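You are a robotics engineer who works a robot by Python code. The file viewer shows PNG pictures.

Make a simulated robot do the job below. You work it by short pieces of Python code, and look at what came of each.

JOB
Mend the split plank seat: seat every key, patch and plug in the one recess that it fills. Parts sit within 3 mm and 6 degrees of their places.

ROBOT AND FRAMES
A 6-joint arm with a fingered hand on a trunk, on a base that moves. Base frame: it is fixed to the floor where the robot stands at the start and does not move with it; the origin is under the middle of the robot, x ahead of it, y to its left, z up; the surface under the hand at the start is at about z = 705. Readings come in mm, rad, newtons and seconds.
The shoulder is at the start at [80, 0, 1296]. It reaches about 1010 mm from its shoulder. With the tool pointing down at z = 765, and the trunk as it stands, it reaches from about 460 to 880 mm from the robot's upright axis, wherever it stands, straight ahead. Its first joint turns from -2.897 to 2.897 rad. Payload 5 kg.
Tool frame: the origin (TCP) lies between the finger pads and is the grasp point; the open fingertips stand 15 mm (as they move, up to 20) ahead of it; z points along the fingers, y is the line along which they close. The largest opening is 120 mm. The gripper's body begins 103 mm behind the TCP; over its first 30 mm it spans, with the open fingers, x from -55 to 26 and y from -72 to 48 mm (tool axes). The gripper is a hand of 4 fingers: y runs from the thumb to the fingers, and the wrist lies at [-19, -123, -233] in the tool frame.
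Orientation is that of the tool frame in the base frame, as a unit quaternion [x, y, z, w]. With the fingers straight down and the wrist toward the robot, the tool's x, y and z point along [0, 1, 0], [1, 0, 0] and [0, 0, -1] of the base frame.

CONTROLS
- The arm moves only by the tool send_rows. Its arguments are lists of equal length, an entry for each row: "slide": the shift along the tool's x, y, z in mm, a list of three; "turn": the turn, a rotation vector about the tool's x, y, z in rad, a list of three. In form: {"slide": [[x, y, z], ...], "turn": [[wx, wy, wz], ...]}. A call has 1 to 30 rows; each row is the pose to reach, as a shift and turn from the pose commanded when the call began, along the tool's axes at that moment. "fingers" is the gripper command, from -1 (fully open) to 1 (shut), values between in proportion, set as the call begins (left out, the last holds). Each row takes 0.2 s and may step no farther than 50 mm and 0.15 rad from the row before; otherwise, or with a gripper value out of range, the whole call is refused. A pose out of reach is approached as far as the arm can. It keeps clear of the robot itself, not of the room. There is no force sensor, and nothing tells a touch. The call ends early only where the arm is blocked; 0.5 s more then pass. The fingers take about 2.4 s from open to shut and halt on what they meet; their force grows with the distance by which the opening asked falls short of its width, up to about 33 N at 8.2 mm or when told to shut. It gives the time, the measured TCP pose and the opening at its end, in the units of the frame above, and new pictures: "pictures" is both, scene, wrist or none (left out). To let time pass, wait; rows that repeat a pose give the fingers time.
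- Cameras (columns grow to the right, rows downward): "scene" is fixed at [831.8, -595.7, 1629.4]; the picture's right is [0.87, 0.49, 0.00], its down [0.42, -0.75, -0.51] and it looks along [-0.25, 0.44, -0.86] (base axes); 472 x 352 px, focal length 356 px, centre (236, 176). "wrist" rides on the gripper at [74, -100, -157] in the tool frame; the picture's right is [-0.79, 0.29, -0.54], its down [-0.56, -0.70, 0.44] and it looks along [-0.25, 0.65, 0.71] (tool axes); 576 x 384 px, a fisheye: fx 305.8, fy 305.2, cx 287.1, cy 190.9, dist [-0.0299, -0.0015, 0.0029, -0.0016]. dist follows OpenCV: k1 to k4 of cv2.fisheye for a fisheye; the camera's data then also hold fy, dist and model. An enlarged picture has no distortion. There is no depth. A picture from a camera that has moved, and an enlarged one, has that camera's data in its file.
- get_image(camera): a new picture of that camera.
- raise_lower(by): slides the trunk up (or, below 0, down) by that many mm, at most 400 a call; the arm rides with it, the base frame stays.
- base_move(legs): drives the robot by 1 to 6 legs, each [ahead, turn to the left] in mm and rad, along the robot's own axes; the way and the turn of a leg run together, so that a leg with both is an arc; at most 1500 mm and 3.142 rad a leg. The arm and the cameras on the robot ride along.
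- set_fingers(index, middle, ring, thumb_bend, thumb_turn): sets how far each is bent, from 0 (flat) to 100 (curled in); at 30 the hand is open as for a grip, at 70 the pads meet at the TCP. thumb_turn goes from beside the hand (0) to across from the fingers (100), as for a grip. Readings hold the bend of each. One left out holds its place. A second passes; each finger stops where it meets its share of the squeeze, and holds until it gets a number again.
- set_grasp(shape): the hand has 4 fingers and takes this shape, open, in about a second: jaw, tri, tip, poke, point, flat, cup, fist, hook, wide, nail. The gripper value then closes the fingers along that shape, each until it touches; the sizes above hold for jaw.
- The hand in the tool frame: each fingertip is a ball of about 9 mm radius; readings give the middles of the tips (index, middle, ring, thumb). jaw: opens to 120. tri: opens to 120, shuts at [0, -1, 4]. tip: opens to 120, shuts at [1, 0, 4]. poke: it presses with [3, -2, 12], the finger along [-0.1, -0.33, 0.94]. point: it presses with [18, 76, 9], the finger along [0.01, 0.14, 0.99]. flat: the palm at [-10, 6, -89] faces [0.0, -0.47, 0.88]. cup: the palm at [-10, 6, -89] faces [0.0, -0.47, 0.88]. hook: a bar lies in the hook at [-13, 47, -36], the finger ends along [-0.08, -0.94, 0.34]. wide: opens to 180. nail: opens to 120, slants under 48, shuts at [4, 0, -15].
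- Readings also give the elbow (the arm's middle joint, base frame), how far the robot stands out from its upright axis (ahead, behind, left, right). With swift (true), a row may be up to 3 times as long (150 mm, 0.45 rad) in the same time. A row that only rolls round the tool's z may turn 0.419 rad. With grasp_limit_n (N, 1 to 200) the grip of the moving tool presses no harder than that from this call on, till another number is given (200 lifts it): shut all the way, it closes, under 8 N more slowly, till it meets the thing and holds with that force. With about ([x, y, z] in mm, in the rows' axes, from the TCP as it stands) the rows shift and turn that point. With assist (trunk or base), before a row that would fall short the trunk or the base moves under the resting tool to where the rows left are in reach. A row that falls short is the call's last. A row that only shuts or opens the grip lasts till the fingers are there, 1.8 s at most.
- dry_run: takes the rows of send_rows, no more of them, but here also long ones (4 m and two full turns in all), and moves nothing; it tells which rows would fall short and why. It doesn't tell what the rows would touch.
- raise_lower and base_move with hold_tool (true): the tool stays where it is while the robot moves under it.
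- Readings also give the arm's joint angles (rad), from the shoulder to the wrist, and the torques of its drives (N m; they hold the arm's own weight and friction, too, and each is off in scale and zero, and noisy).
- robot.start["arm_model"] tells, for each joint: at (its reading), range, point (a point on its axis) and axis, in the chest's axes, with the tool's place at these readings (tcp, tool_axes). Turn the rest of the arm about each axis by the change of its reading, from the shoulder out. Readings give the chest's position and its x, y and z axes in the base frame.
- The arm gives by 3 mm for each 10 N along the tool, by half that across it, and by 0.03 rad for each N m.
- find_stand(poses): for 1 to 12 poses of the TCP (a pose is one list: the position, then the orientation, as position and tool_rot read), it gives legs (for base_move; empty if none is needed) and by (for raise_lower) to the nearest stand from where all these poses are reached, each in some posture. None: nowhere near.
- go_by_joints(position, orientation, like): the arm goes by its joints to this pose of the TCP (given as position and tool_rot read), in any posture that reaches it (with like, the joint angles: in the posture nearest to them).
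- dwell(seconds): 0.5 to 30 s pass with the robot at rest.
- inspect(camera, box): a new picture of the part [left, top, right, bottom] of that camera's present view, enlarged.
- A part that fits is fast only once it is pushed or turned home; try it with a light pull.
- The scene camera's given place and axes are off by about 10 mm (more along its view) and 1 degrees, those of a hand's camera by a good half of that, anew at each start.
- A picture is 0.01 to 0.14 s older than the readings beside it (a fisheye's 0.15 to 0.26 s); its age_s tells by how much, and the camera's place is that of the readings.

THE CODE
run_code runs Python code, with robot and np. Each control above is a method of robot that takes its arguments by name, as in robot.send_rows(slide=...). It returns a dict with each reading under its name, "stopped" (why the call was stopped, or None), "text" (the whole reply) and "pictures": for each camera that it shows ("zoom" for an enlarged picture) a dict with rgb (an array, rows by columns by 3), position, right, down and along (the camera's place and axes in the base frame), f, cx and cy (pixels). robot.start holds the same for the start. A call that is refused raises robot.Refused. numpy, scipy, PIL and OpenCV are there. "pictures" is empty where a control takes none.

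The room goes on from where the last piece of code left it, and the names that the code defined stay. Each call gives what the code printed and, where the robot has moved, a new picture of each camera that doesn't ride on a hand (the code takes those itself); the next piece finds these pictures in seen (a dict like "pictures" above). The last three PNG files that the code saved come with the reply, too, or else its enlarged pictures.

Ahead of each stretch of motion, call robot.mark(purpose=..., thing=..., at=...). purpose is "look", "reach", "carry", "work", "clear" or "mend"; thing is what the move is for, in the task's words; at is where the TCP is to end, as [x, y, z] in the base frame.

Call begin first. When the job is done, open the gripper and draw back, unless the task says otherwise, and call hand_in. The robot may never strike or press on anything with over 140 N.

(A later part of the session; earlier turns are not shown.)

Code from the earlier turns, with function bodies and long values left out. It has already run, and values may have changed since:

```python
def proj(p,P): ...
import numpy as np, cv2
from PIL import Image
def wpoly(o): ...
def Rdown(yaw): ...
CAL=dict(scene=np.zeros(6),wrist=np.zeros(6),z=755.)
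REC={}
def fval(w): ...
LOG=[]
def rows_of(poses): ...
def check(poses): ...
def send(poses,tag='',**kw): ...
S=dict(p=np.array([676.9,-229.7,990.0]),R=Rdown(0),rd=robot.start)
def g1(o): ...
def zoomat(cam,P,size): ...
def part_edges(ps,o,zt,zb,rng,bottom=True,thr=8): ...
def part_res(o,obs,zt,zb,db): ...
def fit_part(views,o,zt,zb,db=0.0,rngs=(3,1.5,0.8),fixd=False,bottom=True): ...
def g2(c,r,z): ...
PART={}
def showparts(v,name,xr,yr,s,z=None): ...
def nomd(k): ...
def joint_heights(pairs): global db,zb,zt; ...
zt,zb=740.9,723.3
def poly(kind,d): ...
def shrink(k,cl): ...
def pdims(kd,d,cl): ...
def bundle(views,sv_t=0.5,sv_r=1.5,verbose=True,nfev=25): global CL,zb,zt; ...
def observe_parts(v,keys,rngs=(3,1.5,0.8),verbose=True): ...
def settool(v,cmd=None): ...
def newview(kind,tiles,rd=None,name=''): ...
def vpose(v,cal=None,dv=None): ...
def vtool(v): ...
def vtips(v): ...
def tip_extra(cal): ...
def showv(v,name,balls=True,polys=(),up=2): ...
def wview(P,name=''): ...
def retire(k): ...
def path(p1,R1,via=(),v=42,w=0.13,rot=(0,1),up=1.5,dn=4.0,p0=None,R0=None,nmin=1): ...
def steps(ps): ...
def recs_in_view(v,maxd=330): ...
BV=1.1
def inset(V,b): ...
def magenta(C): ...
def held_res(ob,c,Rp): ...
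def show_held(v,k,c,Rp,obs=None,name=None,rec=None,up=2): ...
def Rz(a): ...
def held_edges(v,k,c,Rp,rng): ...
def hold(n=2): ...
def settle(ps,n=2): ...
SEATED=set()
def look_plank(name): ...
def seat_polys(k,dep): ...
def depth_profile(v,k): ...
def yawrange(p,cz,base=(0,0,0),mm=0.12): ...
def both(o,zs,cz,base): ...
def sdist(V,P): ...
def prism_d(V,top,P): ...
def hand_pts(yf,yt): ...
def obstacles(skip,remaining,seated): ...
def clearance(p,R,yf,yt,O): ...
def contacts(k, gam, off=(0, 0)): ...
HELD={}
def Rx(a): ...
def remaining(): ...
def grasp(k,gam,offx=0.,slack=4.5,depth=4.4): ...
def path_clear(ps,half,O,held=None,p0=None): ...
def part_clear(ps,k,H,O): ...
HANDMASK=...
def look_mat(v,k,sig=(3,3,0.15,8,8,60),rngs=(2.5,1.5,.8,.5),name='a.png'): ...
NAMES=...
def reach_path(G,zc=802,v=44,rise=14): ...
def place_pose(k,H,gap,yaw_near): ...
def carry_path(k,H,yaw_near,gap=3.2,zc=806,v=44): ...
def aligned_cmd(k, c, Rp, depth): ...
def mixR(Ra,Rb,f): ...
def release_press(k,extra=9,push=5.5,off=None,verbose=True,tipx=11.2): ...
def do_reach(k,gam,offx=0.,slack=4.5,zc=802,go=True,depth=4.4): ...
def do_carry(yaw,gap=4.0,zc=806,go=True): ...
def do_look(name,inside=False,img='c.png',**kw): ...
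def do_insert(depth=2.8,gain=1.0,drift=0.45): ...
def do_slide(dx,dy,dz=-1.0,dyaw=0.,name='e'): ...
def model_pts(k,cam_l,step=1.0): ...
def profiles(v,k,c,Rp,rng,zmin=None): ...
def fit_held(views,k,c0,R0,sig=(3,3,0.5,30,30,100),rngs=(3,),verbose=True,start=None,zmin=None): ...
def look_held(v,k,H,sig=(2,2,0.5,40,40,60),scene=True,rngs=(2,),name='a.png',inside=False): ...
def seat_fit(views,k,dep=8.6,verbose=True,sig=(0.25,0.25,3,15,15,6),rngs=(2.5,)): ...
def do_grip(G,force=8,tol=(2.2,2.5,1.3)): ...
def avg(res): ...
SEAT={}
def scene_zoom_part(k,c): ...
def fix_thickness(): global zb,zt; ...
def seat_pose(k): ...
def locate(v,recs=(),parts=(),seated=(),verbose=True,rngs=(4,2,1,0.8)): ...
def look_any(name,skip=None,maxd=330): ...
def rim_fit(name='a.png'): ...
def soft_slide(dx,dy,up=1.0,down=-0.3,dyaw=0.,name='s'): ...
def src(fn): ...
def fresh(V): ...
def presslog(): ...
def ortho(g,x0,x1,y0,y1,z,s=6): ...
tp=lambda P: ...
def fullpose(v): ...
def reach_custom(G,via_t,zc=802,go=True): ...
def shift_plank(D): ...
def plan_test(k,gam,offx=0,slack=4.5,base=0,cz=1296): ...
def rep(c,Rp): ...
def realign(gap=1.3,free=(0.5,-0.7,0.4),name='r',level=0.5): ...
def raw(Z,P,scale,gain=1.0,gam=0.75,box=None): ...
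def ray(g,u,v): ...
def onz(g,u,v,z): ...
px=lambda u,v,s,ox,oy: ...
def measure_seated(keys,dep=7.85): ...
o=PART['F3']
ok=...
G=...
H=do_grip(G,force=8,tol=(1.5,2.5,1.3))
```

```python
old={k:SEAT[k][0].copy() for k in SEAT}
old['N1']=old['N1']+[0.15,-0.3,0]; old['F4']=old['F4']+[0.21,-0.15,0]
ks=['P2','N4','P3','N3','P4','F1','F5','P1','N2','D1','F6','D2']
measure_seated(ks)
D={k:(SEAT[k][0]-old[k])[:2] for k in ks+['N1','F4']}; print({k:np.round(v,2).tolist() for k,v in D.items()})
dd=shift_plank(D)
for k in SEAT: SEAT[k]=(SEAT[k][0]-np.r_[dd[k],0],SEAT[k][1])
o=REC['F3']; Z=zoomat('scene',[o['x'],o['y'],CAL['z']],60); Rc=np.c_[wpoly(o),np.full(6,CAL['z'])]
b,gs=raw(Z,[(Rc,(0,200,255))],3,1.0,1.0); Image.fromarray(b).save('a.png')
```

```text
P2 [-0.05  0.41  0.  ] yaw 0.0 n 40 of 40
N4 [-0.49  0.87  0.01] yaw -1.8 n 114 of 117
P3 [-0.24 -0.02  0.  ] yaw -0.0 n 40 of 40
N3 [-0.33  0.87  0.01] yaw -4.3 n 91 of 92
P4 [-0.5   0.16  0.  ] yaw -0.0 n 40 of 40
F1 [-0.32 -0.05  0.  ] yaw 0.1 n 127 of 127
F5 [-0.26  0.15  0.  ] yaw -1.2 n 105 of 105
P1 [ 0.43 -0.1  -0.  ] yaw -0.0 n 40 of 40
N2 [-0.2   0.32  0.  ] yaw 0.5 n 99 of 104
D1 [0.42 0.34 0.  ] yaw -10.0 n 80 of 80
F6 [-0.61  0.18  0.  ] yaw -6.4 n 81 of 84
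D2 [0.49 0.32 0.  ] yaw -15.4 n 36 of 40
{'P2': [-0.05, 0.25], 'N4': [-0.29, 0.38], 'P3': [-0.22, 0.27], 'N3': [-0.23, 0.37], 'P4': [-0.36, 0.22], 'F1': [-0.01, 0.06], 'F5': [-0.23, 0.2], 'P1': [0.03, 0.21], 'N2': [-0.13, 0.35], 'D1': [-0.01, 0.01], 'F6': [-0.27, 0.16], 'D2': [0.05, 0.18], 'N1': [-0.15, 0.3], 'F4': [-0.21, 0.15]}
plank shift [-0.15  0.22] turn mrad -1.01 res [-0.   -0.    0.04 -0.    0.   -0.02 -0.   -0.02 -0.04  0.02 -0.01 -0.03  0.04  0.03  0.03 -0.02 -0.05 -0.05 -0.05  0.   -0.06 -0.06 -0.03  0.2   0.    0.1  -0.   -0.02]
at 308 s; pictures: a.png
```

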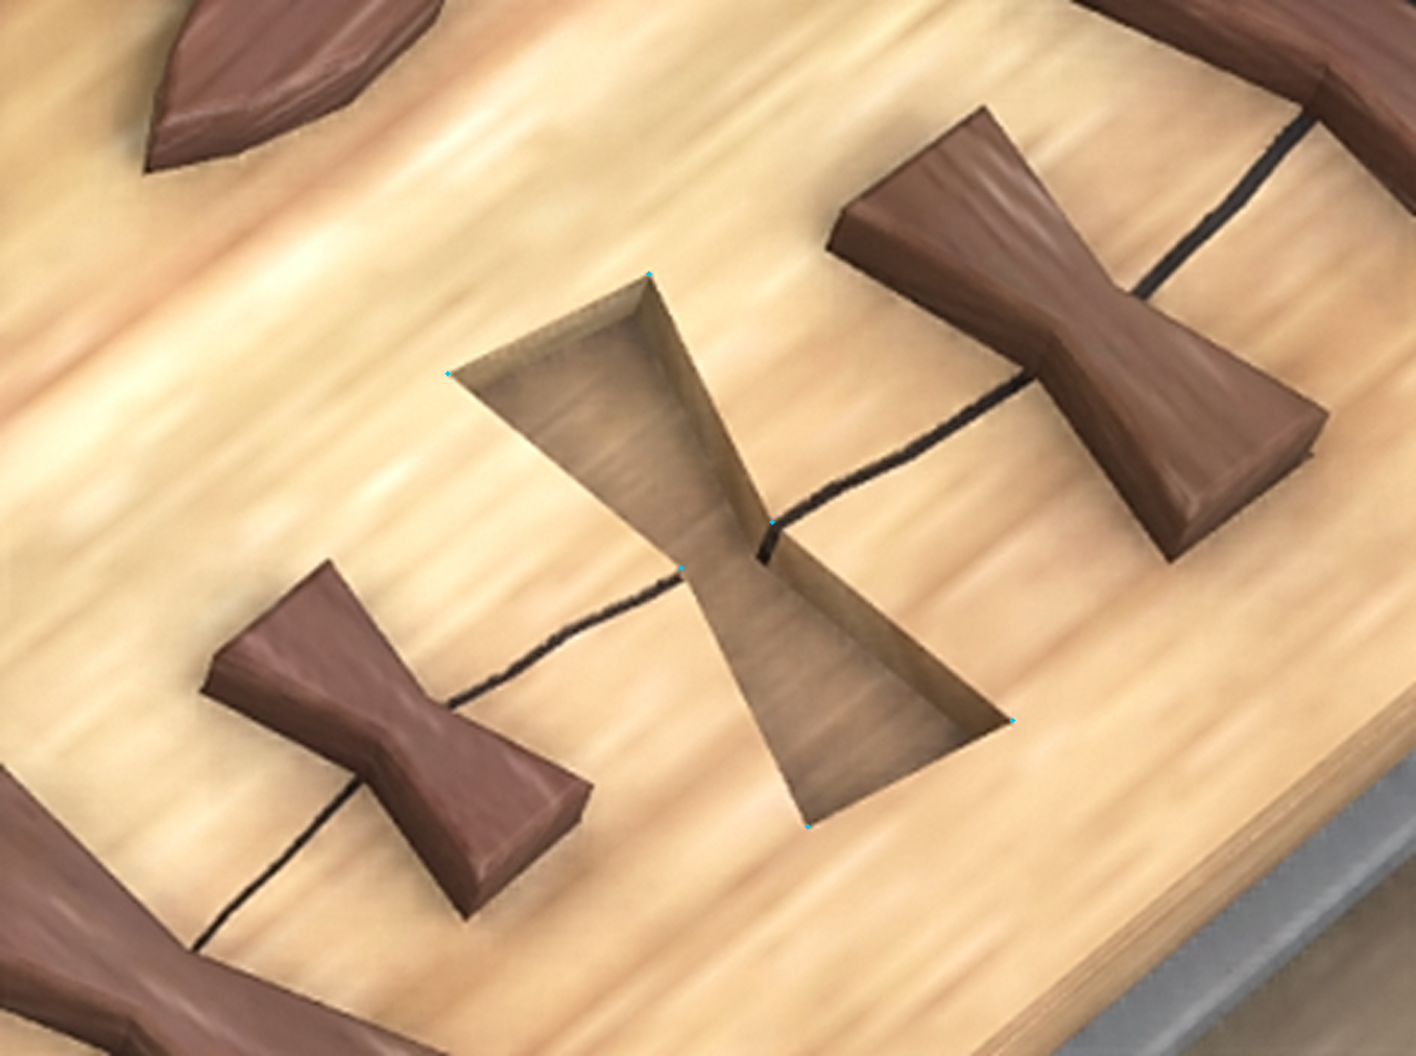

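```python
OFFS=np.array([0.2,-0.9,0.4])
do_carry(56,gap=4.3,zc=810,go=False)
ps=carry_path('F3',HELD['H'],56,4.3,810); sl,tn=rows_of(ps); t=robot.dry_run(slide=sl,turn=tn)['text']; print(t[:100]); assert t.startswith('every row')
V=do_carry(56,gap=4.3,zc=810)
```

```text
F3 carry 23 yaw 54 {'margin': np.float64(0.35), 'err': np.float64(0.0), 'elbow': 887, 'dq': np.float64(0.12), 'q': array([ 0.16,  0.51,  0.  ,  1.29,  0.62, -1.48, -1.06])} hand (9.6, 'plank', 20) part (18.1, 'plank')
every row is in reach
fingertips at the last pose, as now bent (base frame): [[803.0, 46.0, 770.0], 
F3 carry 23 yaw 54 {'margin': np.float64(0.35), 'err': np.float64(0.0), 'elbow': 887, 'dq': np.float64(0.12), 'q': array([ 0.16,  0.51,  0.  ,  1.29,  0.62, -1.48, -1.06])} hand (9.6, 'plank', 20) part (18.1, 'plank')
carry t=312.7 pos [804.7  29.4 776.9] err [0.1 1.4 3.7] [5. 2. 0.] w 11.6 stop None
[[11.5, 14.1, 5.2], [-11.1, 16.2, 5.4], [-33.3, -5.7, -78.5], [0.5, -17.5, 2.2]]
loc [] [] ['F4', 'L1', 'P1', 'D1', 'P2', 'D2'] dv [ 0.  -1.1 -1.3 -1.9 -3.5 -1.7] sd [0.13 0.14 0.28 1.68 1.76 0.96] mad 0.14 
   tool-cmd [-0.16  0.33  2.14] [ 3.7 -2.  -1.2]
held F3 d [-0.68, -0.27, 0.57, -7.41, 8.72, -7.73] sd [0.18 0.14 0.3  5.25 5.82 3.68]
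     wrist n 199 of 432 [(0, 51, -0.05), (1, 54, -0.02), (2, 55, -0.01), (3, 6, 0.04), (4, 33, -0.01)] mad 0.05
     scene points 117
  bottom-recess [-1.07  0.94  6.61] tilt [6. 5.] yaw mrad -10.7 corners z 6.4..6.8 in tool [-0.66 -2.52  8.73]
  bottom-recess [-0.28  1.48  5.2 ] tilt [8. 9.] yaw mrad -7.2 corners z 4.9..5.5 in tool [-1.   -1.65 10.19]
at 313 s; pictures: scene, c.png
```

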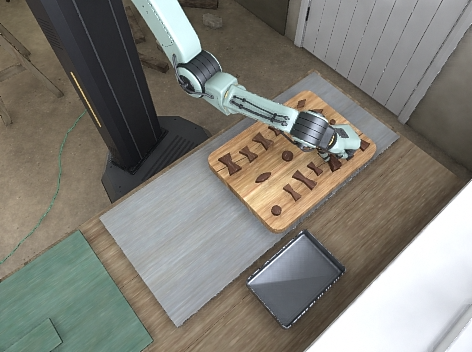

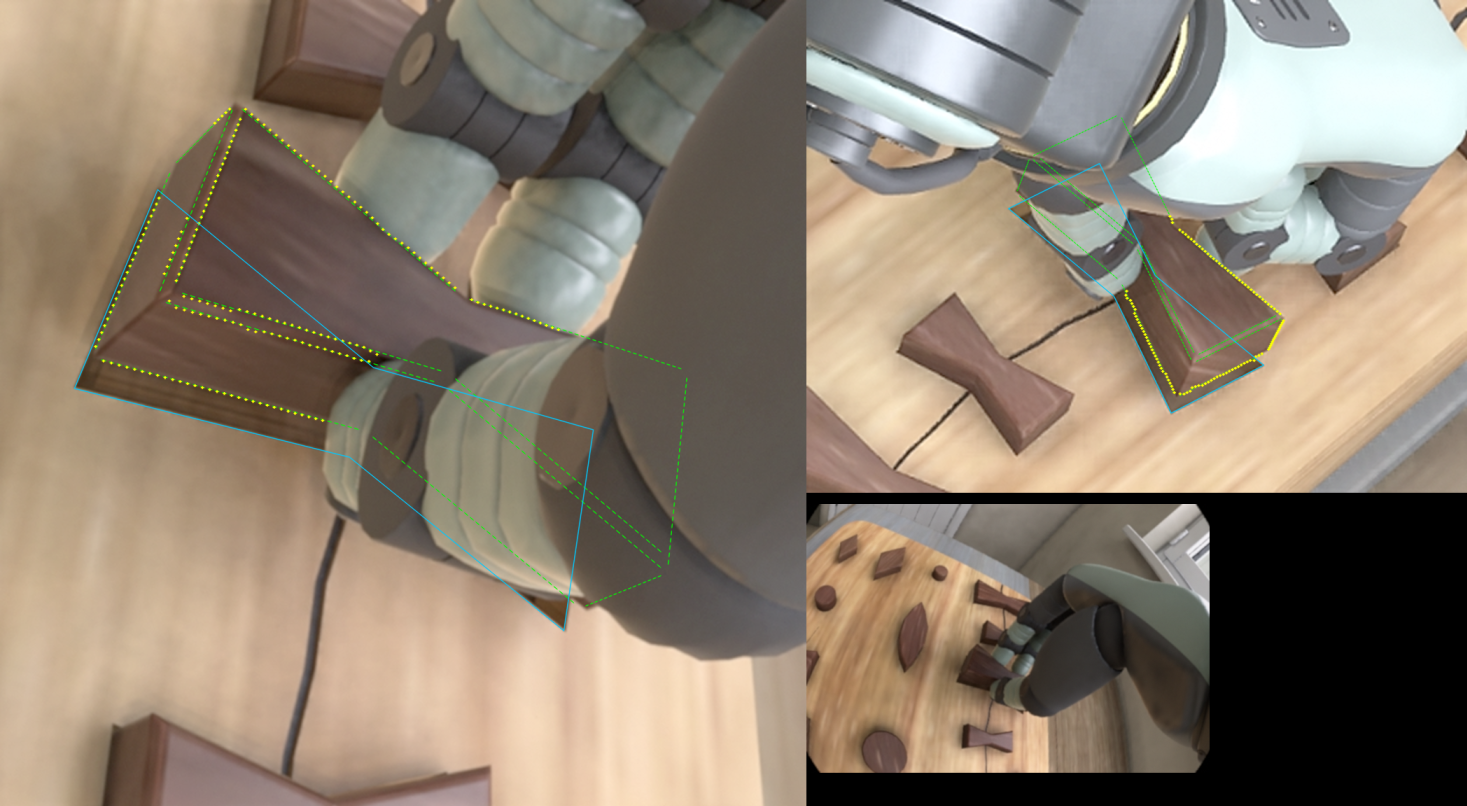

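```python
o=REC['F3']; rep(HELD['c'],HELD['Rp'])
Rn=HELD['Rp']; cn=np.array([o['x']-0.5,o['y']+1.32,CAL['z']+5.6])+Rn@[0,0,(zt-zb)/2]
p,R=vtool(HELD['V']); HELD.update(c=cn,H=(R.T@(cn-p),R.T@Rn))
OFFS=np.array([0.0,-0.9,0.8])
V=do_insert(drift=0.55,depth=2.8)
```

```text
-> [-0.44  1.37  5.48] tilt [8. 8.] yaw -7.9
  shift [ 0.27 -0.77 -4.85] [ 8.  -7.9  7.9] gap 5.6
insert t=314.6 pos [803.9  25.6 766.4] err [-1.  -1.6  0.8] [3. 2. 0.] w 12.3 stop None
[[10.9, 14.0, 5.2], [-11.1, 16.2, 5.4], [-33.6, -4.2, -77.9], [0.5, -17.5, 2.2]]
loc [] [] ['F4', 'L1', 'P3', 'P1', 'D1', 'P2'] dv [ 1.  -0.3  0.3 -0.3 -0.4  0.2] sd [0.1  0.12 0.26 1.64 1.81 0.83] mad 0.14 
   tool-cmd [-0.03 -0.58  1.96] [2.3 0.2 1.3]
held F3 d [-0.05, 0.21, 0.29, 13.04, -10.11, -9.57] sd [0.4  0.35 0.62 8.97 8.77 5.18]
     wrist n 144 of 328 [(0, 51, -0.0), (2, 55, 0.02), (3, 5, 0.01), (4, 33, -0.01)] mad 0.07
     scene points 48
  bottom-recess [ 0.07  0.07 -1.95] tilt [ -8. -12.] yaw mrad -7.1 corners z -2.2..-1.7 in tool [-0.75 -1.74  9.49]
  bottom-recess [ 0.28  0.38 -2.69] tilt [ -3. -15.] yaw mrad -10.6 corners z -3.1..-2.3 in tool [-0.82 -1.41 10.25]
at 315 s; pictures: scene, a.png
```

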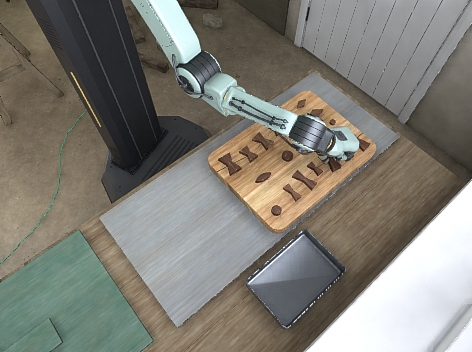

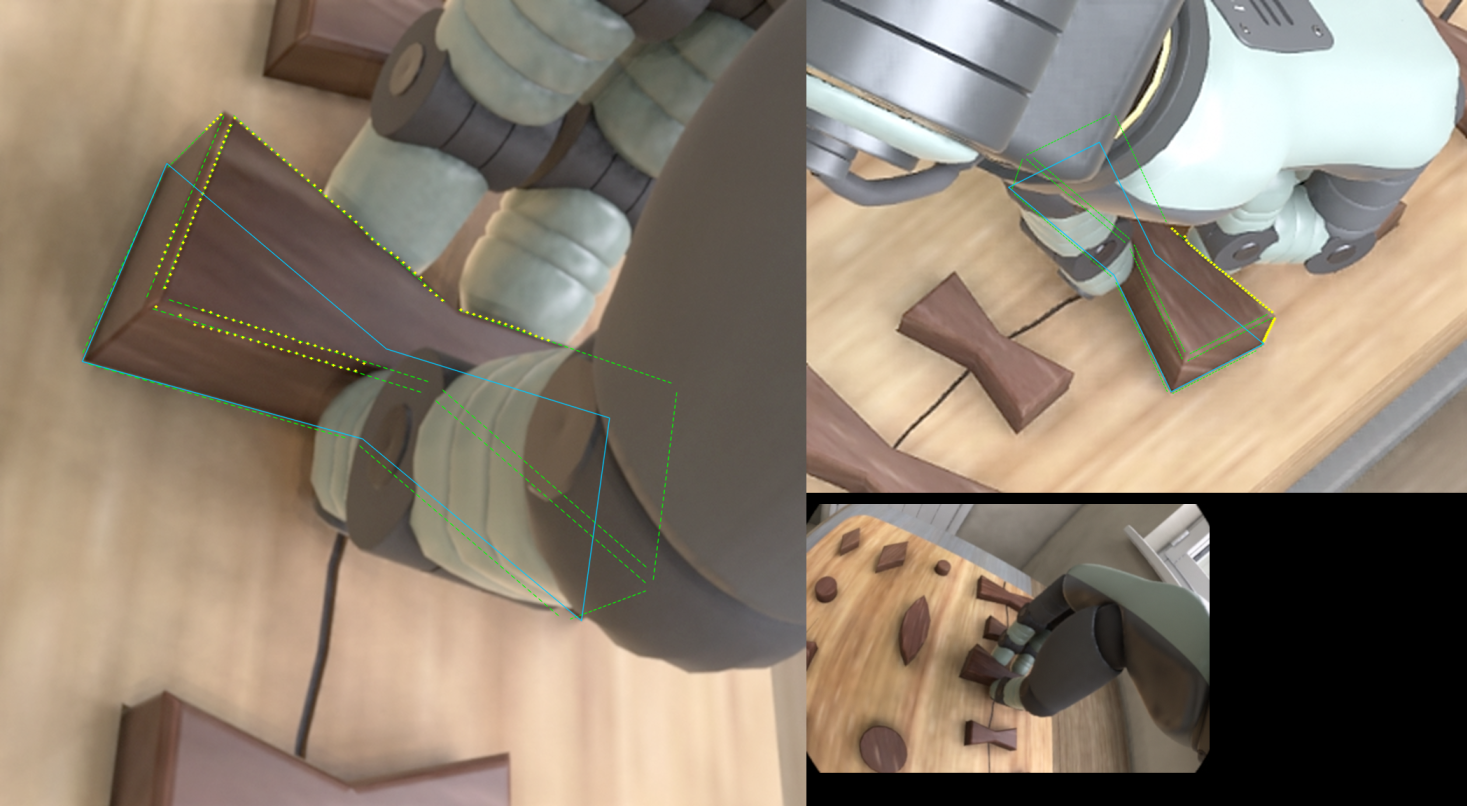

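```python
V=release_press('F3',extra=11,dz0=-0.7,push=5.8)
```

```text
[ 0.7  0.3  7.  15.7 15.   4.9  4.5  3.   2.3  0. ] {'margin': np.float64(0.46), 'err': np.float64(0.0), 'elbow': 959, 'dq': np.float64(0.05), 'q': array([ 0.18,  0.53,  0.  ,  1.27,  0.56, -1.52, -1.09])}
press t=317.9 pos [801.8   4.6 774.8] err [-0.6  1.5  5.2] [10. -3.  0.] w 22.8 stop None
[[11.4, 19.3, 4.8], [-10.5, 20.7, 5.1], [-33.2, -7.6, -66.5], [0.1, -21.7, 2.9]]
loc [] [] ['L1', 'P3', 'F1', 'P1', 'D1', 'P2'] dv [ 0.4  0.1 -0.3 -0.4 -1.7  1.5] sd [0.12 0.16 0.31 1.99 1.3  0.85] mad 0.14 
   tool-cmd [0.72 1.32 5.5 ] [ 9.8 -6.6  2.5]
held F3 d [0.24, -0.23, 0.14, 7.1, 5.44, 2.08] sd [0.19 0.14 0.27 5.58 6.   3.48]
     wrist n 229 of 314 [(0, 44, -0.0), (2, 92, -0.07), (3, 6, -0.36), (4, 87, 0.19)] mad 0.11
  seat F3 bottom below rim 8.46 tilt [ 5. -7.]
at 318 s; pictures: scene, a.png
```

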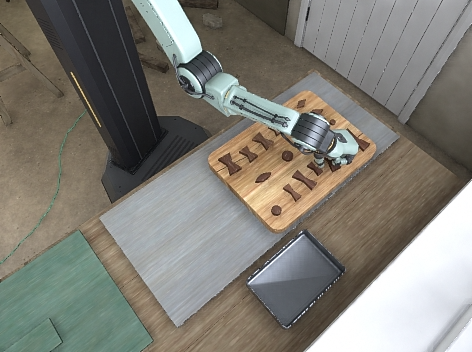

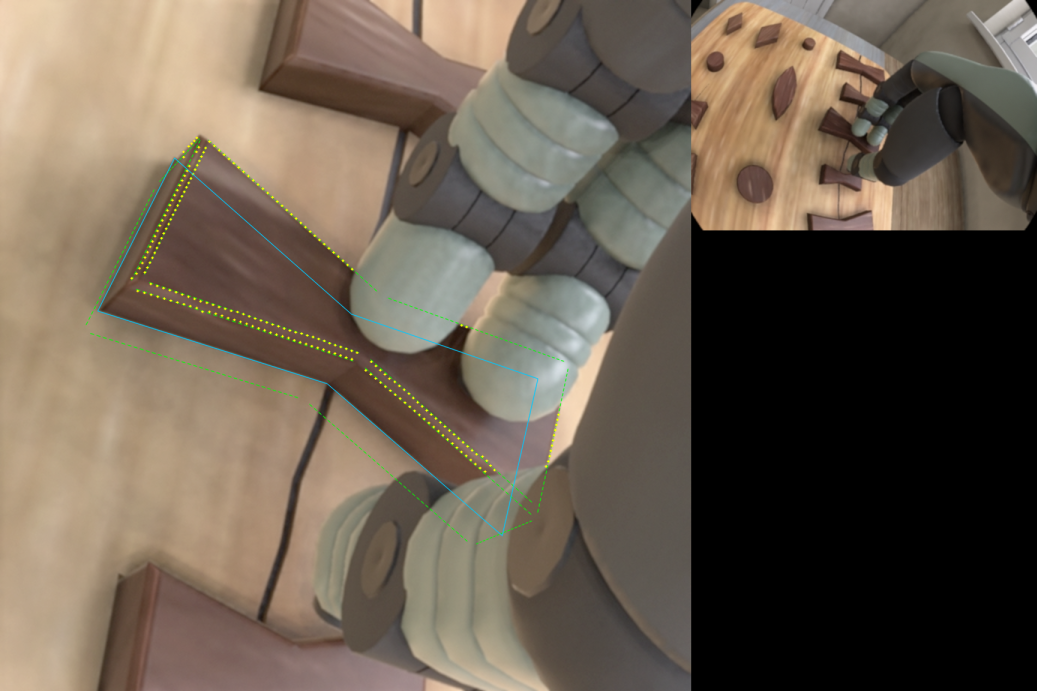

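```python
k='F3'; keep=dict(PART[k]); o=REC[k]
PART[k].update(x=o['x'],y=o['y'],a=o['a']+np.pi); G=grasp(k,-90,0,4.5); PART[k].update(keep)
G['p']=G['p']+[0,0,CAL['z']+9.1-(zt+BV-4.4)]; print(np.degrees(G['yaw']),G['p'],G['w'])
OFFS=np.array([0.0,-0.3,2.0]); t=G['p']-OFFS; s=S['p'].copy()
ps=settle(path(t,G['R'],via=[s+[0,0,13],t+[0,0,19],t+[0,0,8]],v=16,w=0.05,up=1.2,dn=3,rot=(0.1,0.8)),1)
O=[x for x in obstacles(None,[],SEATED) if x[0]!='plank']
print(len(ps),check(ps),[clearance(p+OFFS,R,G['half'],-G['half'],O) for p,R in ps])
```

```text
58.53197864184528 [805.72001898  26.92992225 763.82780501] 25.299999999999997
7 {'margin': np.float64(0.47), 'err': np.float64(0.0), 'elbow': 966, 'dq': np.float64(0.04), 'q': array([ 0.17,  0.54,  0.  ,  1.21,  0.64, -1.47, -1.16])} [(1.5, 'sF3'), (8.9, 'sF3'), (10.5, 'sF3'), (4.1, 'sF3'), (2.7, 'sF3'), (2.7, 'sF3'), (2.7, 'sF3')]
at 318 s; pictures: none, as the robot has not moved
```

```python
robot.mark(purpose='reach',thing=NAMES[k],at=[float(x) for x in G['p']])
r=send(ps,'reach',fingers=fval(G['w']+2)); print(r['fingertips'])
V=look_any('F3t',k); ZW=zoomat('wrist',[o['x'],o['y'],CAL['z']+6],140); ZW['dv']=V['dv']; ZS=zoomat('scene',[o['x'],o['y'],CAL['z']+6],60)
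c,Rp,obs=seat_fit([ZW,ZS],k,dep=8.2,rngs=(2,1.2,.8,.5)); p,R=vtool(V); print('part in tool',R.T@(c-p),'tips over plank',[(p+R@np.array(f))[2]-CAL['z']-9 for f in r['fingertips']])
Image.fromarray(show_held(ZW,k,c,Rp,obs,None,k)).save('a.png'); T0=(ZW,ZS,c,Rp)
```

```text
reach t=319.5 pos [806.8  25.3 765.6] err [ 1.1 -1.9  3.8] [-1. -1.  0.] w 27.3 stop None
[[10.9, 22.0, 4.8], [-10.7, 22.8, 5.0], [-33.2, -7.6, -66.5], [0.2, -22.0, 2.5]]
loc [] [] ['F4', 'L1', 'P3', 'P1', 'D1', 'P2'] dv [ 0.6  0.3 -0.2  0.9 -1.6  0.7] sd [0.1  0.13 0.27 1.64 1.8  0.86] mad 0.13 
   tool-cmd [ 0.74 -1.54  4.16] [-1.7 -2.7  1.1]
held F3 d [0.22, -0.19, -0.03, 2.64, 10.19, 1.61] sd [0.11 0.16 0.21 6.7  6.47 4.03]
     wrist n 197 of 315 [(0, 61, -0.02), (2, 66, -0.07), (3, 7, -0.37), (4, 63, 0.13)] mad 0.09
     scene n 46 of 115 [(0, 39, 0.03), (3, 7, -0.04)] mad 0.05
  seat F3 bottom below rim 8.23 tilt [10. -3.]
part in tool [ 1.03704901 -1.91061943 14.22657076] tips over plank [np.float64(2.289492074476698), np.float64(2.1956936034888486), np.float64(72.27279358328633), np.float64(2.570887805795337)]
at 320 s; pictures: scene, a.png
```

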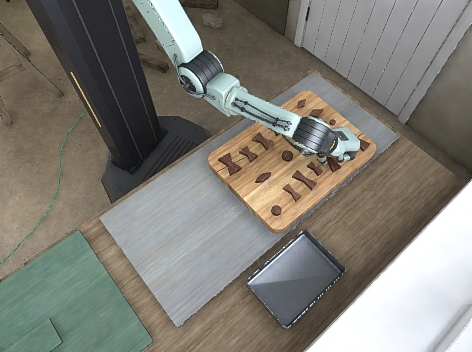

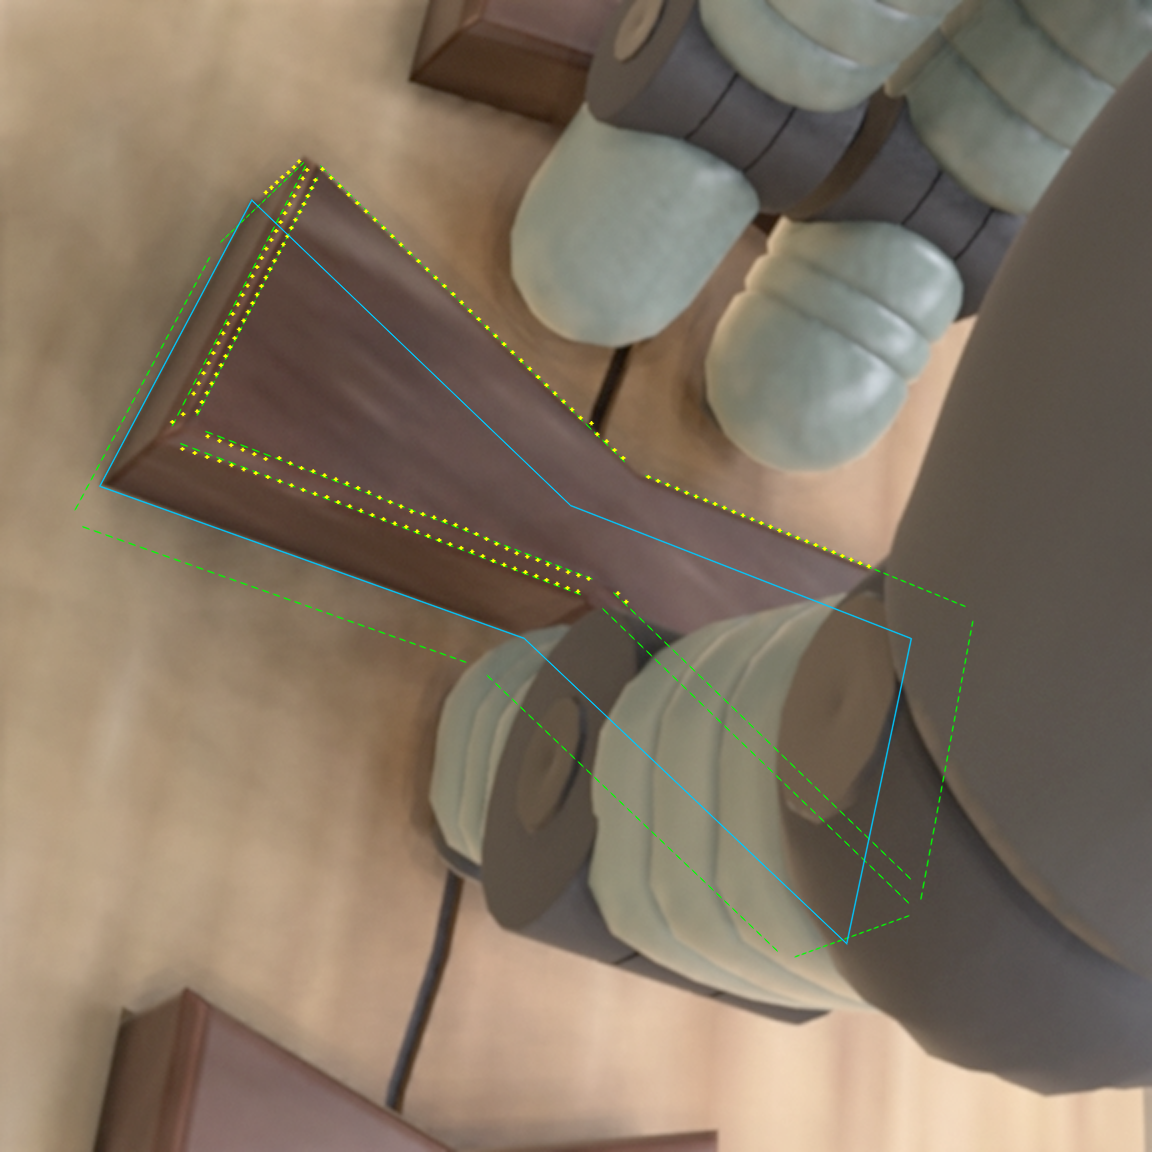

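```python
for tag,p,R,r in LOG[-4:]: print(tag,np.round(np.array(r['position'])-p,1),r['joint torques'],r['joint angles'][1:4])
for tag,p,R,r in LOG[-30:-4]:
    if tag in('carry','insert','press'): print(tag,np.round(p),np.round(np.array(r['position'])-p,1),r['joint torques'])
Z=zoomat('scene',[o['x']+8,o['y']+15,CAL['z']+10],50); b,gs=raw(Z,[],2.5,1.0,1.0); Image.fromarray(b).save('a.png')
```

```text
carry [0.1 1.4 3.7] [0.17, 24.56, 1.2, 7.51, 1.28, 0.75, -0.12] [0.511, 0.0, 1.293]
insert [-1.  -1.6  0.8] [1.89, 24.2, 1.4, 6.73, 0.68, 0.53, -0.28] [0.51, 0.0, 1.272]
press [-0.6  1.5  5.2] [0.99, 21.06, 0.86, 4.5, -0.05, 0.52, -0.33] [0.538, 0.0, 1.272]
reach [ 1.1 -1.9  3.8] [-0.13, 21.31, 1.31, 5.25, 0.74, 0.72, -0.35] [0.536, 0.0, 1.227]
insert [642. 184. 765.] [0.7 0.4 0.2] [0.17, 18.24, 0.85, 7.69, -0.32, 1.26, -0.11]
press [621. 171. 770.] [-0.1  0.2  5.2] [-0.23, 12.23, 1.05, 4.07, 0.2, 0.19, -0.34]
carry [779. -24. 773.] [ 1.3 -0.8  2.2] [0.39, 19.49, 1.3, 8.09, -0.28, 1.44, -0.16]
insert [780. -24. 764.] [1.8 0.1 0.8] [0.29, 20.45, 0.69, 8.08, -0.29, 1.82, 0.0]
press [745. -24. 770.] [ 1.2 -0.7  4.9] [0.83, 14.73, 1.15, 6.05, -0.4, 0.82, -0.31]
carry [616.  49. 773.] [ 0.5 -0.6  1.1] [0.63, 9.7, 0.99, 7.81, -0.66, 1.41, -0.1]
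insert [617.  48. 765.] [ 1.3 -0.4  2.3] [0.68, 9.78, 1.58, 7.95, -1.02, 1.49, -0.17]
press [582.  50. 770.] [ 0.2 -1.4  5.4] [0.92, 6.84, 1.44, 4.36, -0.26, 0.36, -0.37]
carry [ 661. -123.  772.] [-0.5 -0.4  0.3] [0.46, 12.39, 0.95, 7.73, -0.26, 1.54, -0.09]
insert [ 662. -124.  765.] [ 0.6 -0.6  1.5] [0.44, 12.62, 1.22, 7.48, -0.24, 1.32, -0.25]
press [ 638. -124.  770.] [0.  0.8 4.9] [1.33, 8.38, 1.25, 4.08, -0.17, 0.23, -0.31]
at 320 s; pictures: a.png
```

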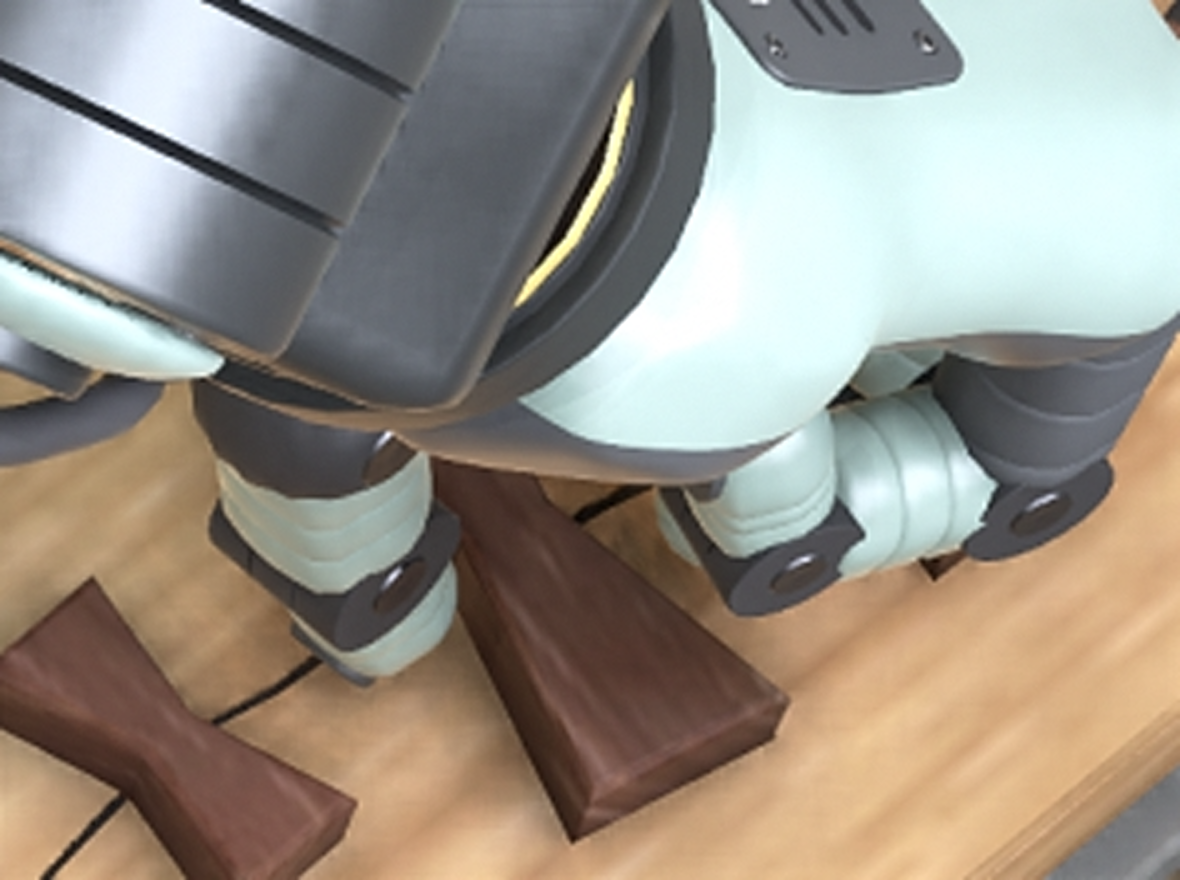

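```python
s=S['p'].copy(); R0=S['R']; d=R0@np.array([0.8,0.3,0]); d[2]=0
robot.mark(purpose='work',thing=NAMES[k],at=[float(x) for x in s+[0,0,5.5]])
r=send([(s+d*.5+[0,0,0.8],R0),(s+d+[0,0,1.2],R0),(s+d+[0,0,1.2],R0),(s+d+[0,0,1.2],R0)],'grip',fingers=1,grasp_limit_n=6); print(r['fingertips'],r['joint torques'])
r=send([(s+d+[0,0,z],R0) for z in(2.4,3.6,4.8,5.8,5.8,5.8)],'pull'); print(r['fingertips'],r['joint torques'])
V=look_any('F3u',k); ZW=zoomat('wrist',[o['x'],o['y'],CAL['z']+6],140); ZW['dv']=V['dv']; ZS=zoomat('scene',[o['x'],o['y'],CAL['z']+6],60)
c,Rp,obs=seat_fit([ZW,ZS],k,dep=7,rngs=(3,2,1.2,.8,.5))
a=show_held(ZW,k,c,Rp,obs,None,k); im=np.zeros((1152,1152+944,3),np.uint8); im[:,:1152]=a; im[:704,1152:]=show_held(ZS,k,c,Rp,obs,None,k)
Image.fromarray(cv2.resize(im,None,fx=.7,fy=.7,interpolation=cv2.INTER_AREA)).save('a.png')
```

```text
grip t=321.6 pos [806.5  28.7 765.9] err [1.3 0.8 2.9] [ 0. -4.  2.] w 10.1 stop None
[[11.2, 13.1, 4.8], [-12.3, 12.6, 5.3], [-32.9, -7.2, -76.4], [-0.5, -18.0, 3.6]] [0.72, 22.1, 1.1, 6.23, 0.63, 0.15, -0.14]
pull t=323.3 pos [804.9  27.6 769.4] err [-0.3 -0.3  1.8] [ 1. -2.  2.] w 8.4 stop None
[[10.9, 9.3, 4.0], [-11.8, 11.2, 4.1], [-32.8, -5.8, -75.8], [0.2, -14.0, 3.3]] [0.33, 23.17, 0.94, 6.19, 0.79, 0.33, -0.21]
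loc [] [] ['F4', 'L1', 'P3', 'P1', 'D1', 'P2'] dv [ 0.8 -0.4  0.   0.  -1.1 -0.8] sd [0.1  0.12 0.27 1.66 1.82 0.83] mad 0.14 
   tool-cmd [ 0.31 -0.11  2.34] [ 0.5 -3.3  0.9]
held F3 d [-0.26, -0.04, -1.2, 3.92, -4.53, -3.62] sd [0.12 0.1  0.18 5.41 5.41 2.98]
     wrist n 126 of 314 [(0, 28, -0.06), (2, 56, -0.12), (3, 12, -0.14), (4, 30, 0.13)] mad 0.14
     scene n 48 of 115 [(0, 36, 0.04), (3, 12, -0.45)] mad 0.06
  seat F3 bottom below rim 8.20 tilt [-5. -4.]
at 323 s; pictures: scene, a.png
```

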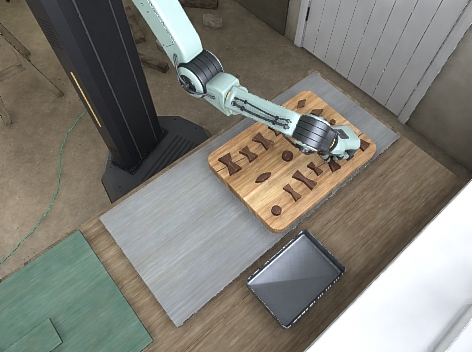

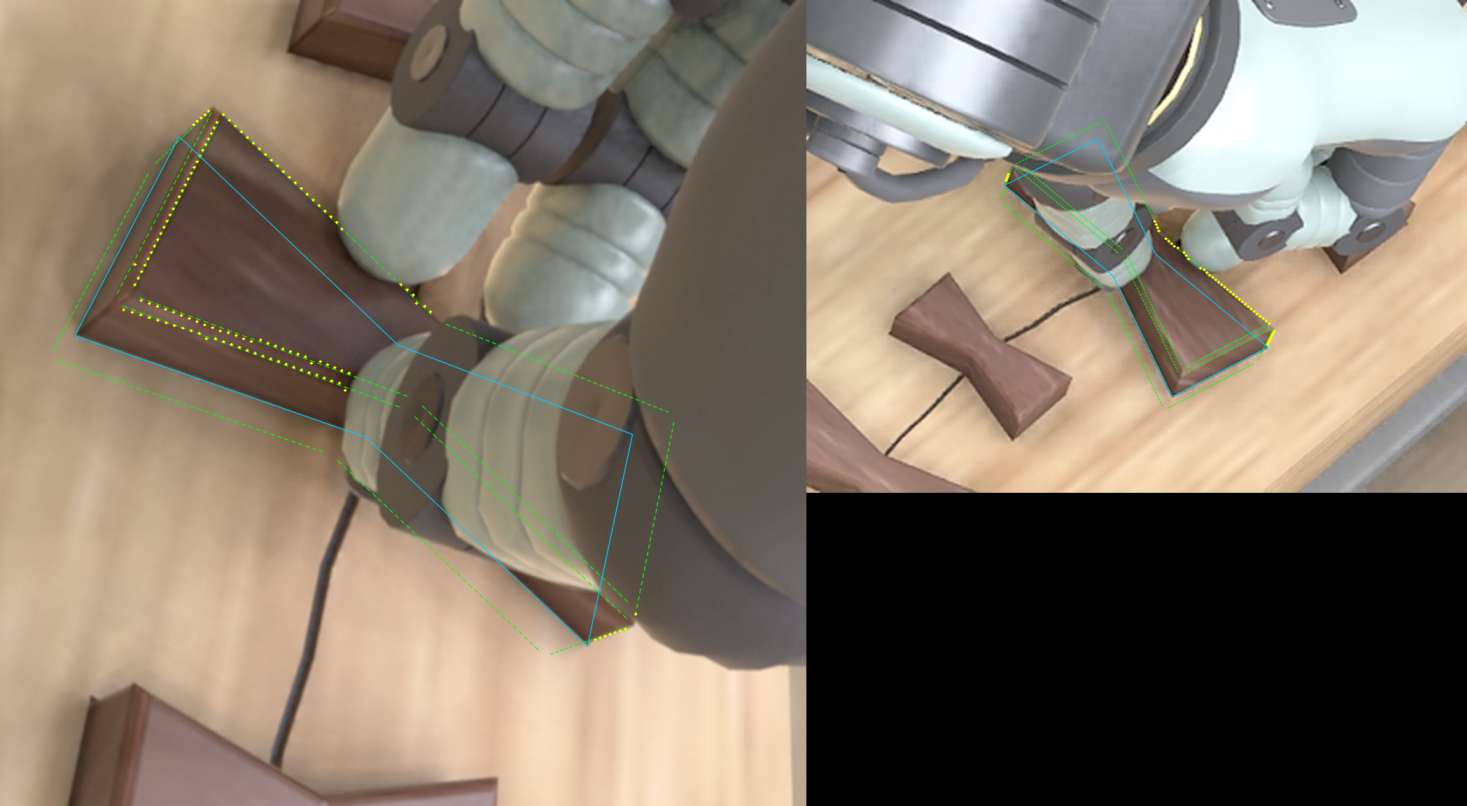

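```python
s=S['p'].copy(); R0=S['R']; tgt=np.array([590,70,930.])
ps=path(tgt,Rdown(0.0),via=[s+[0,0,55],s+[-60,10,130]],v=42,w=0.13,rot=(0.15,0.95),up=2.5,dn=4)
print(len(ps),check(ps),np.round([p-s for p,R in ps[:4]]))
sl,tn=rows_of(ps); t=robot.dry_run(slide=sl,turn=tn)['text']; print(t[:100]); assert t.startswith('every row')
robot.mark(purpose='clear',thing=NAMES['F3'],at=[float(x) for x in tgt])
r=send(ps[:2],'clear',fingers=fval(26)); r=send(ps[2:]+[ps[-1]],'clear',fingers=-1)
```

```text
13 {'margin': np.float64(0.06), 'err': np.float64(0.0), 'elbow': 895, 'dq': np.float64(0.17), 'q': array([-0.18,  0.1 ,  0.  ,  2.48, -0.12, -1.94,  0.1 ])} [[ -0.   0.   8.]
 [ -3.   0.  32.]
 [-14.   2.  68.]
 [-32.   5.  95.]]
every row is in reach
fingertips at the last pose, as now bent (base frame): [[599.0, 80.0, 927.0], 
clear t=324.2 pos [802.8  28.8 801.6] err [0.5 0.4 1.7] [ 0. -4.  2.] w 24.0 stop None
clear t=326.7 pos [589.1  69.5 930.3] err [-0.9 -0.5  0.3] [ 0. -3.  3.] w 118.3 stop None
at 327 s; pictures: scene
```

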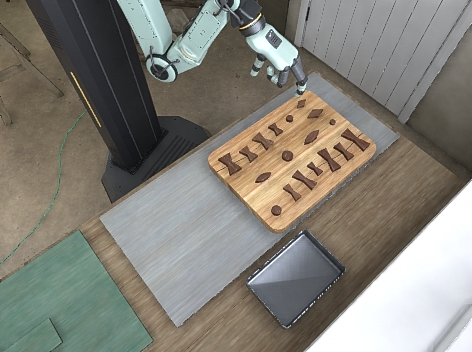

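```python
measure_seated(sorted(REC))
V=look_any('end',None)
gp=fullpose(V) if 'full' in V else None
for k in sorted(REC):
    o=REC[k]; P=np.array([[o['x'],o['y'],CAL['z']+6]]); uv=proj(gp,P)[0]
    if not(15<uv[0]<561 and 15<uv[1]<369) or cv2.pointPolygonTest(HANDMASK,(float(uv[0]),float(uv[1])),False)>0: print(k,'not in the wrist view'); continue
    try:
        ZW=zoomat('wrist',P[0],96); ZW['dv']=V['dv']; ZS=scene_zoom_part(k,P[0])
        c,Rp,obs=seat_fit([ZW,ZS],k,dep=8.0,verbose=False,sig=(0.5,0.5,2,15,15,15),rngs=(2,1.2,.8))
    except Exception as e: print(k,'ERR',e)
Z=robot.inspect(camera='scene',box=[195,80,395,240])['pictures']['zoom']; Image.fromarray(cv2.resize(Z['rgb'],None,fx=2.6,fy=2.6,interpolation=cv2.INTER_CUBIC)).save('a.png')
Image.fromarray(cv2.resize(V['full']['rgb'],None,fx=2,fy=2,interpolation=cv2.INTER_CUBIC)).save('b.png')
g0=robot.start['pictures']['scene']['rgb']; g1=robot.get_image(camera='scene')['pictures']['scene']['rgb']
Image.fromarray(cv2.resize(np.hstack([g0,g1]),None,fx=1.7,fy=1.7,interpolation=cv2.INTER_CUBIC)).save('c.png')
```

```text
D1 [0.42 0.14 0.  ] yaw -9.2 n 80 of 80
D2 [ 0.56  0.09 -0.  ] yaw -6.1 n 58 of 64
F1 [-0.31 -0.13  0.  ] yaw 0.8 n 127 of 127
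F2 [-0.28  0.    0.  ] yaw 1.8 n 95 of 95
F3 [-0.19 -0.29 -0.  ] yaw 1.7 n 114 of 116
F4 [ 0.14 -0.34 -0.  ] yaw -6.0 n 74 of 74
F5 [-0.04 -0.01  0.  ] yaw -0.1 n 105 of 105
F6 [-0.35  0.03  0.  ] yaw -4.4 n 81 of 84
L1 [0.07 0.17 0.  ] yaw -18.3 n 81 of 81
L2 [-0.08  0.08  0.  ] yaw -13.7 n 63 of 63
N1 [-0.    0.17  0.  ] yaw -3.8 n 79 of 79
N2 [-0.05  0.01  0.  ] yaw 1.1 n 100 of 104
N3 [-0.11  0.55  0.01] yaw -3.6 n 90 of 92
N4 [-0.22  0.5   0.01] yaw -1.1 n 114 of 117
P1 [ 0.39 -0.26 -0.  ] yaw -0.0 n 40 of 40
P2 [-0.    0.13  0.  ] yaw 0.0 n 40 of 40
P3 [-0.05 -0.25  0.  ] yaw -0.0 n 39 of 40
P4 [-0.17 -0.02  0.  ] yaw -0.0 n 40 of 40
loc [] [] ['N1', 'P2', 'D2', 'L1', 'D1'] dv [ 2.1 -0.6  0.1  0.8 -1.4 -2.3] sd [0.34 0.39 0.47 1.96 1.89 1.35] mad 0.19 
   tool-cmd [ 1.63 -0.66  1.  ] [ 2.1 -4.1  1.4]
  seat D1 bottom below rim 7.76 tilt [10. -1.]
  seat D2 bottom below rim 8.20 tilt [17. -4.]
  seat F1 bottom below rim 7.75 tilt [ -4. -17.]
  seat F2 bottom below rim 7.76 tilt [ -9. -16.]
F3 not in the wrist view
F4 not in the wrist view
F5 not in the wrist view
F6 not in the wrist view
  seat L1 bottom below rim 7.74 tilt [6. 6.]
L2 not in the wrist view
  seat N1 bottom below rim 8.05 tilt [ 8. -6.]
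  seat N2 bottom below rim 7.92 tilt [-3. -3.]
N3 ERR 392 is not a number from 0 to 384
N4 not in the wrist view
  seat P1 bottom below rim 7.88 tilt [-12.  -4.]
  seat P2 bottom below rim 7.93 tilt [-12.   9.]
P3 not in the wrist view
P4 not in the wrist view
at 327 s; pictures: a.png, b.png, c.png
```

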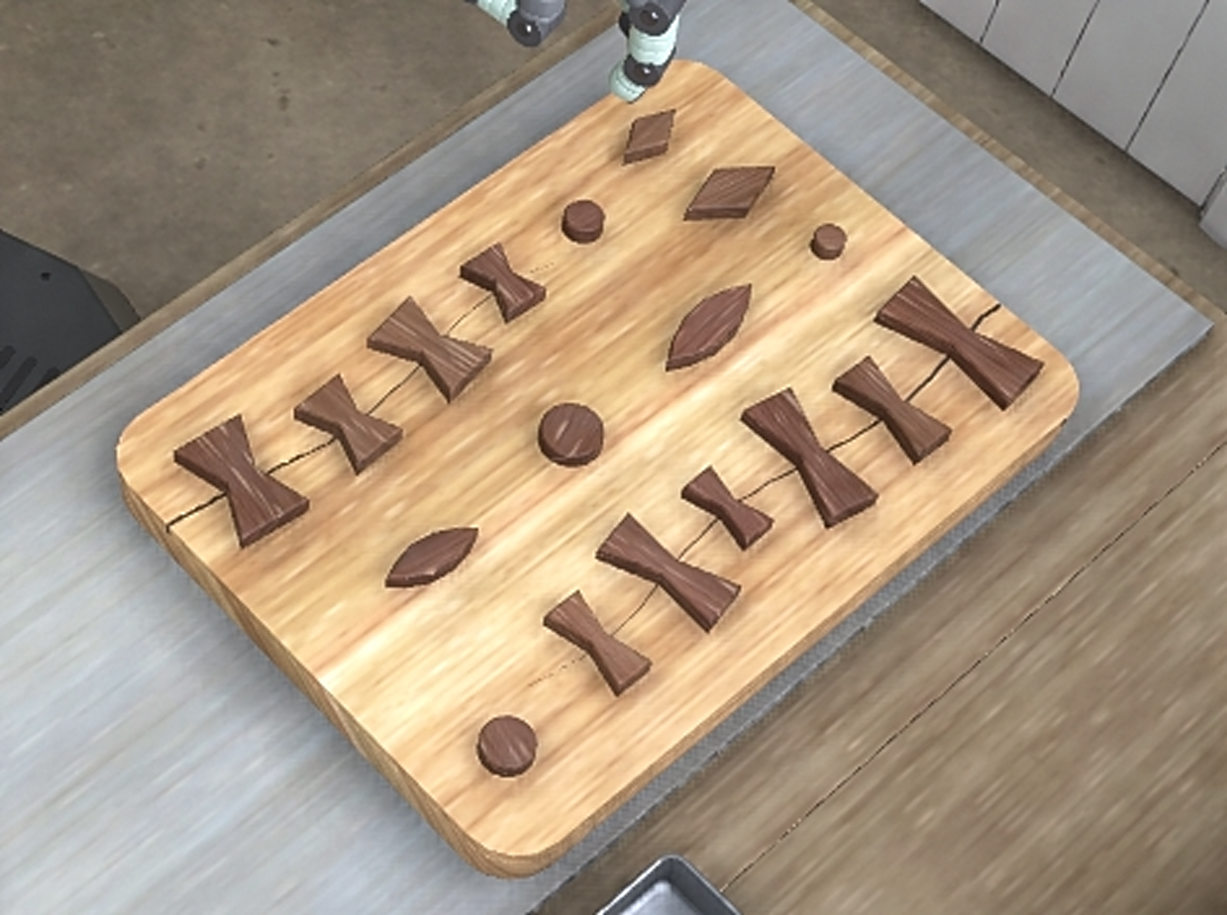

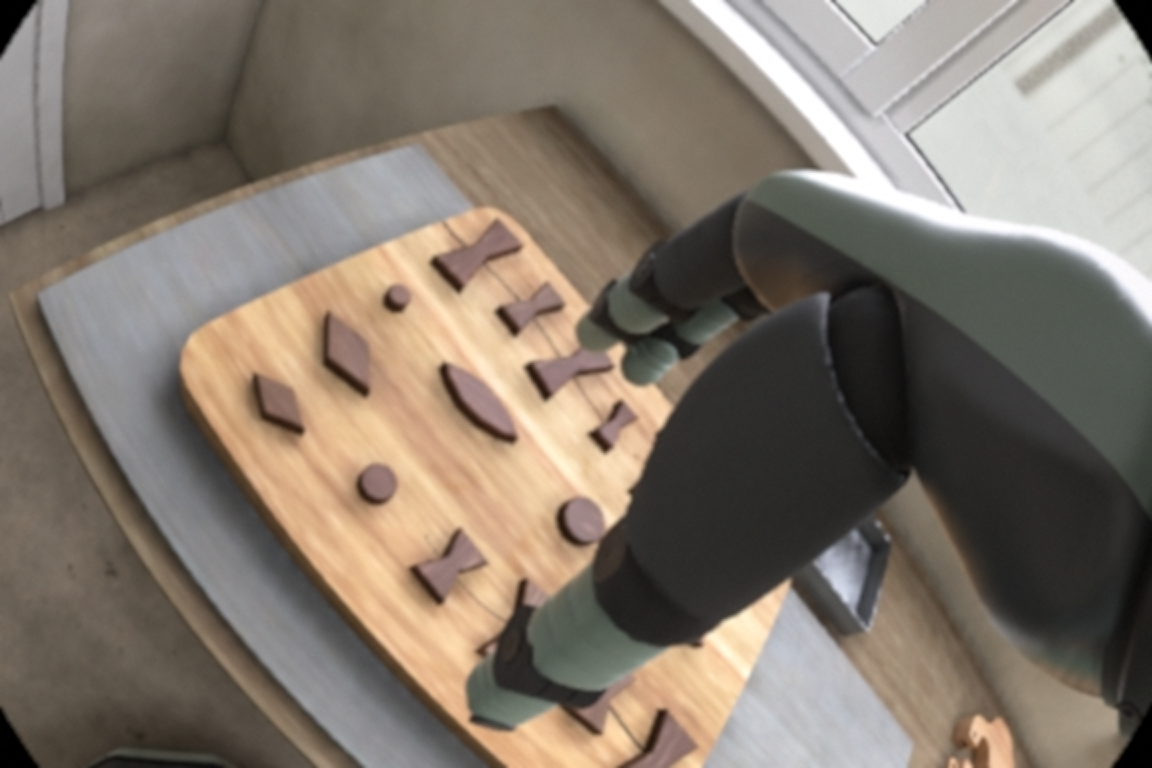

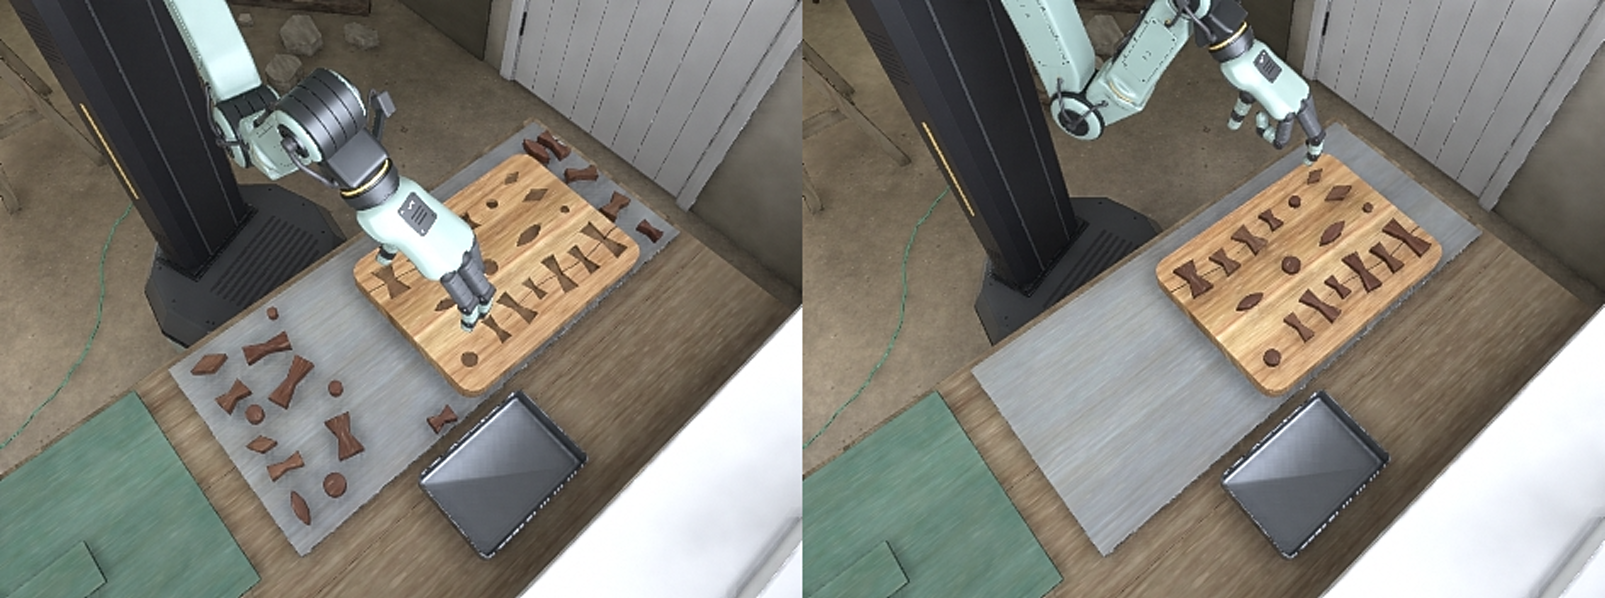

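Request:
hand_in()

```text
Handed in.
```

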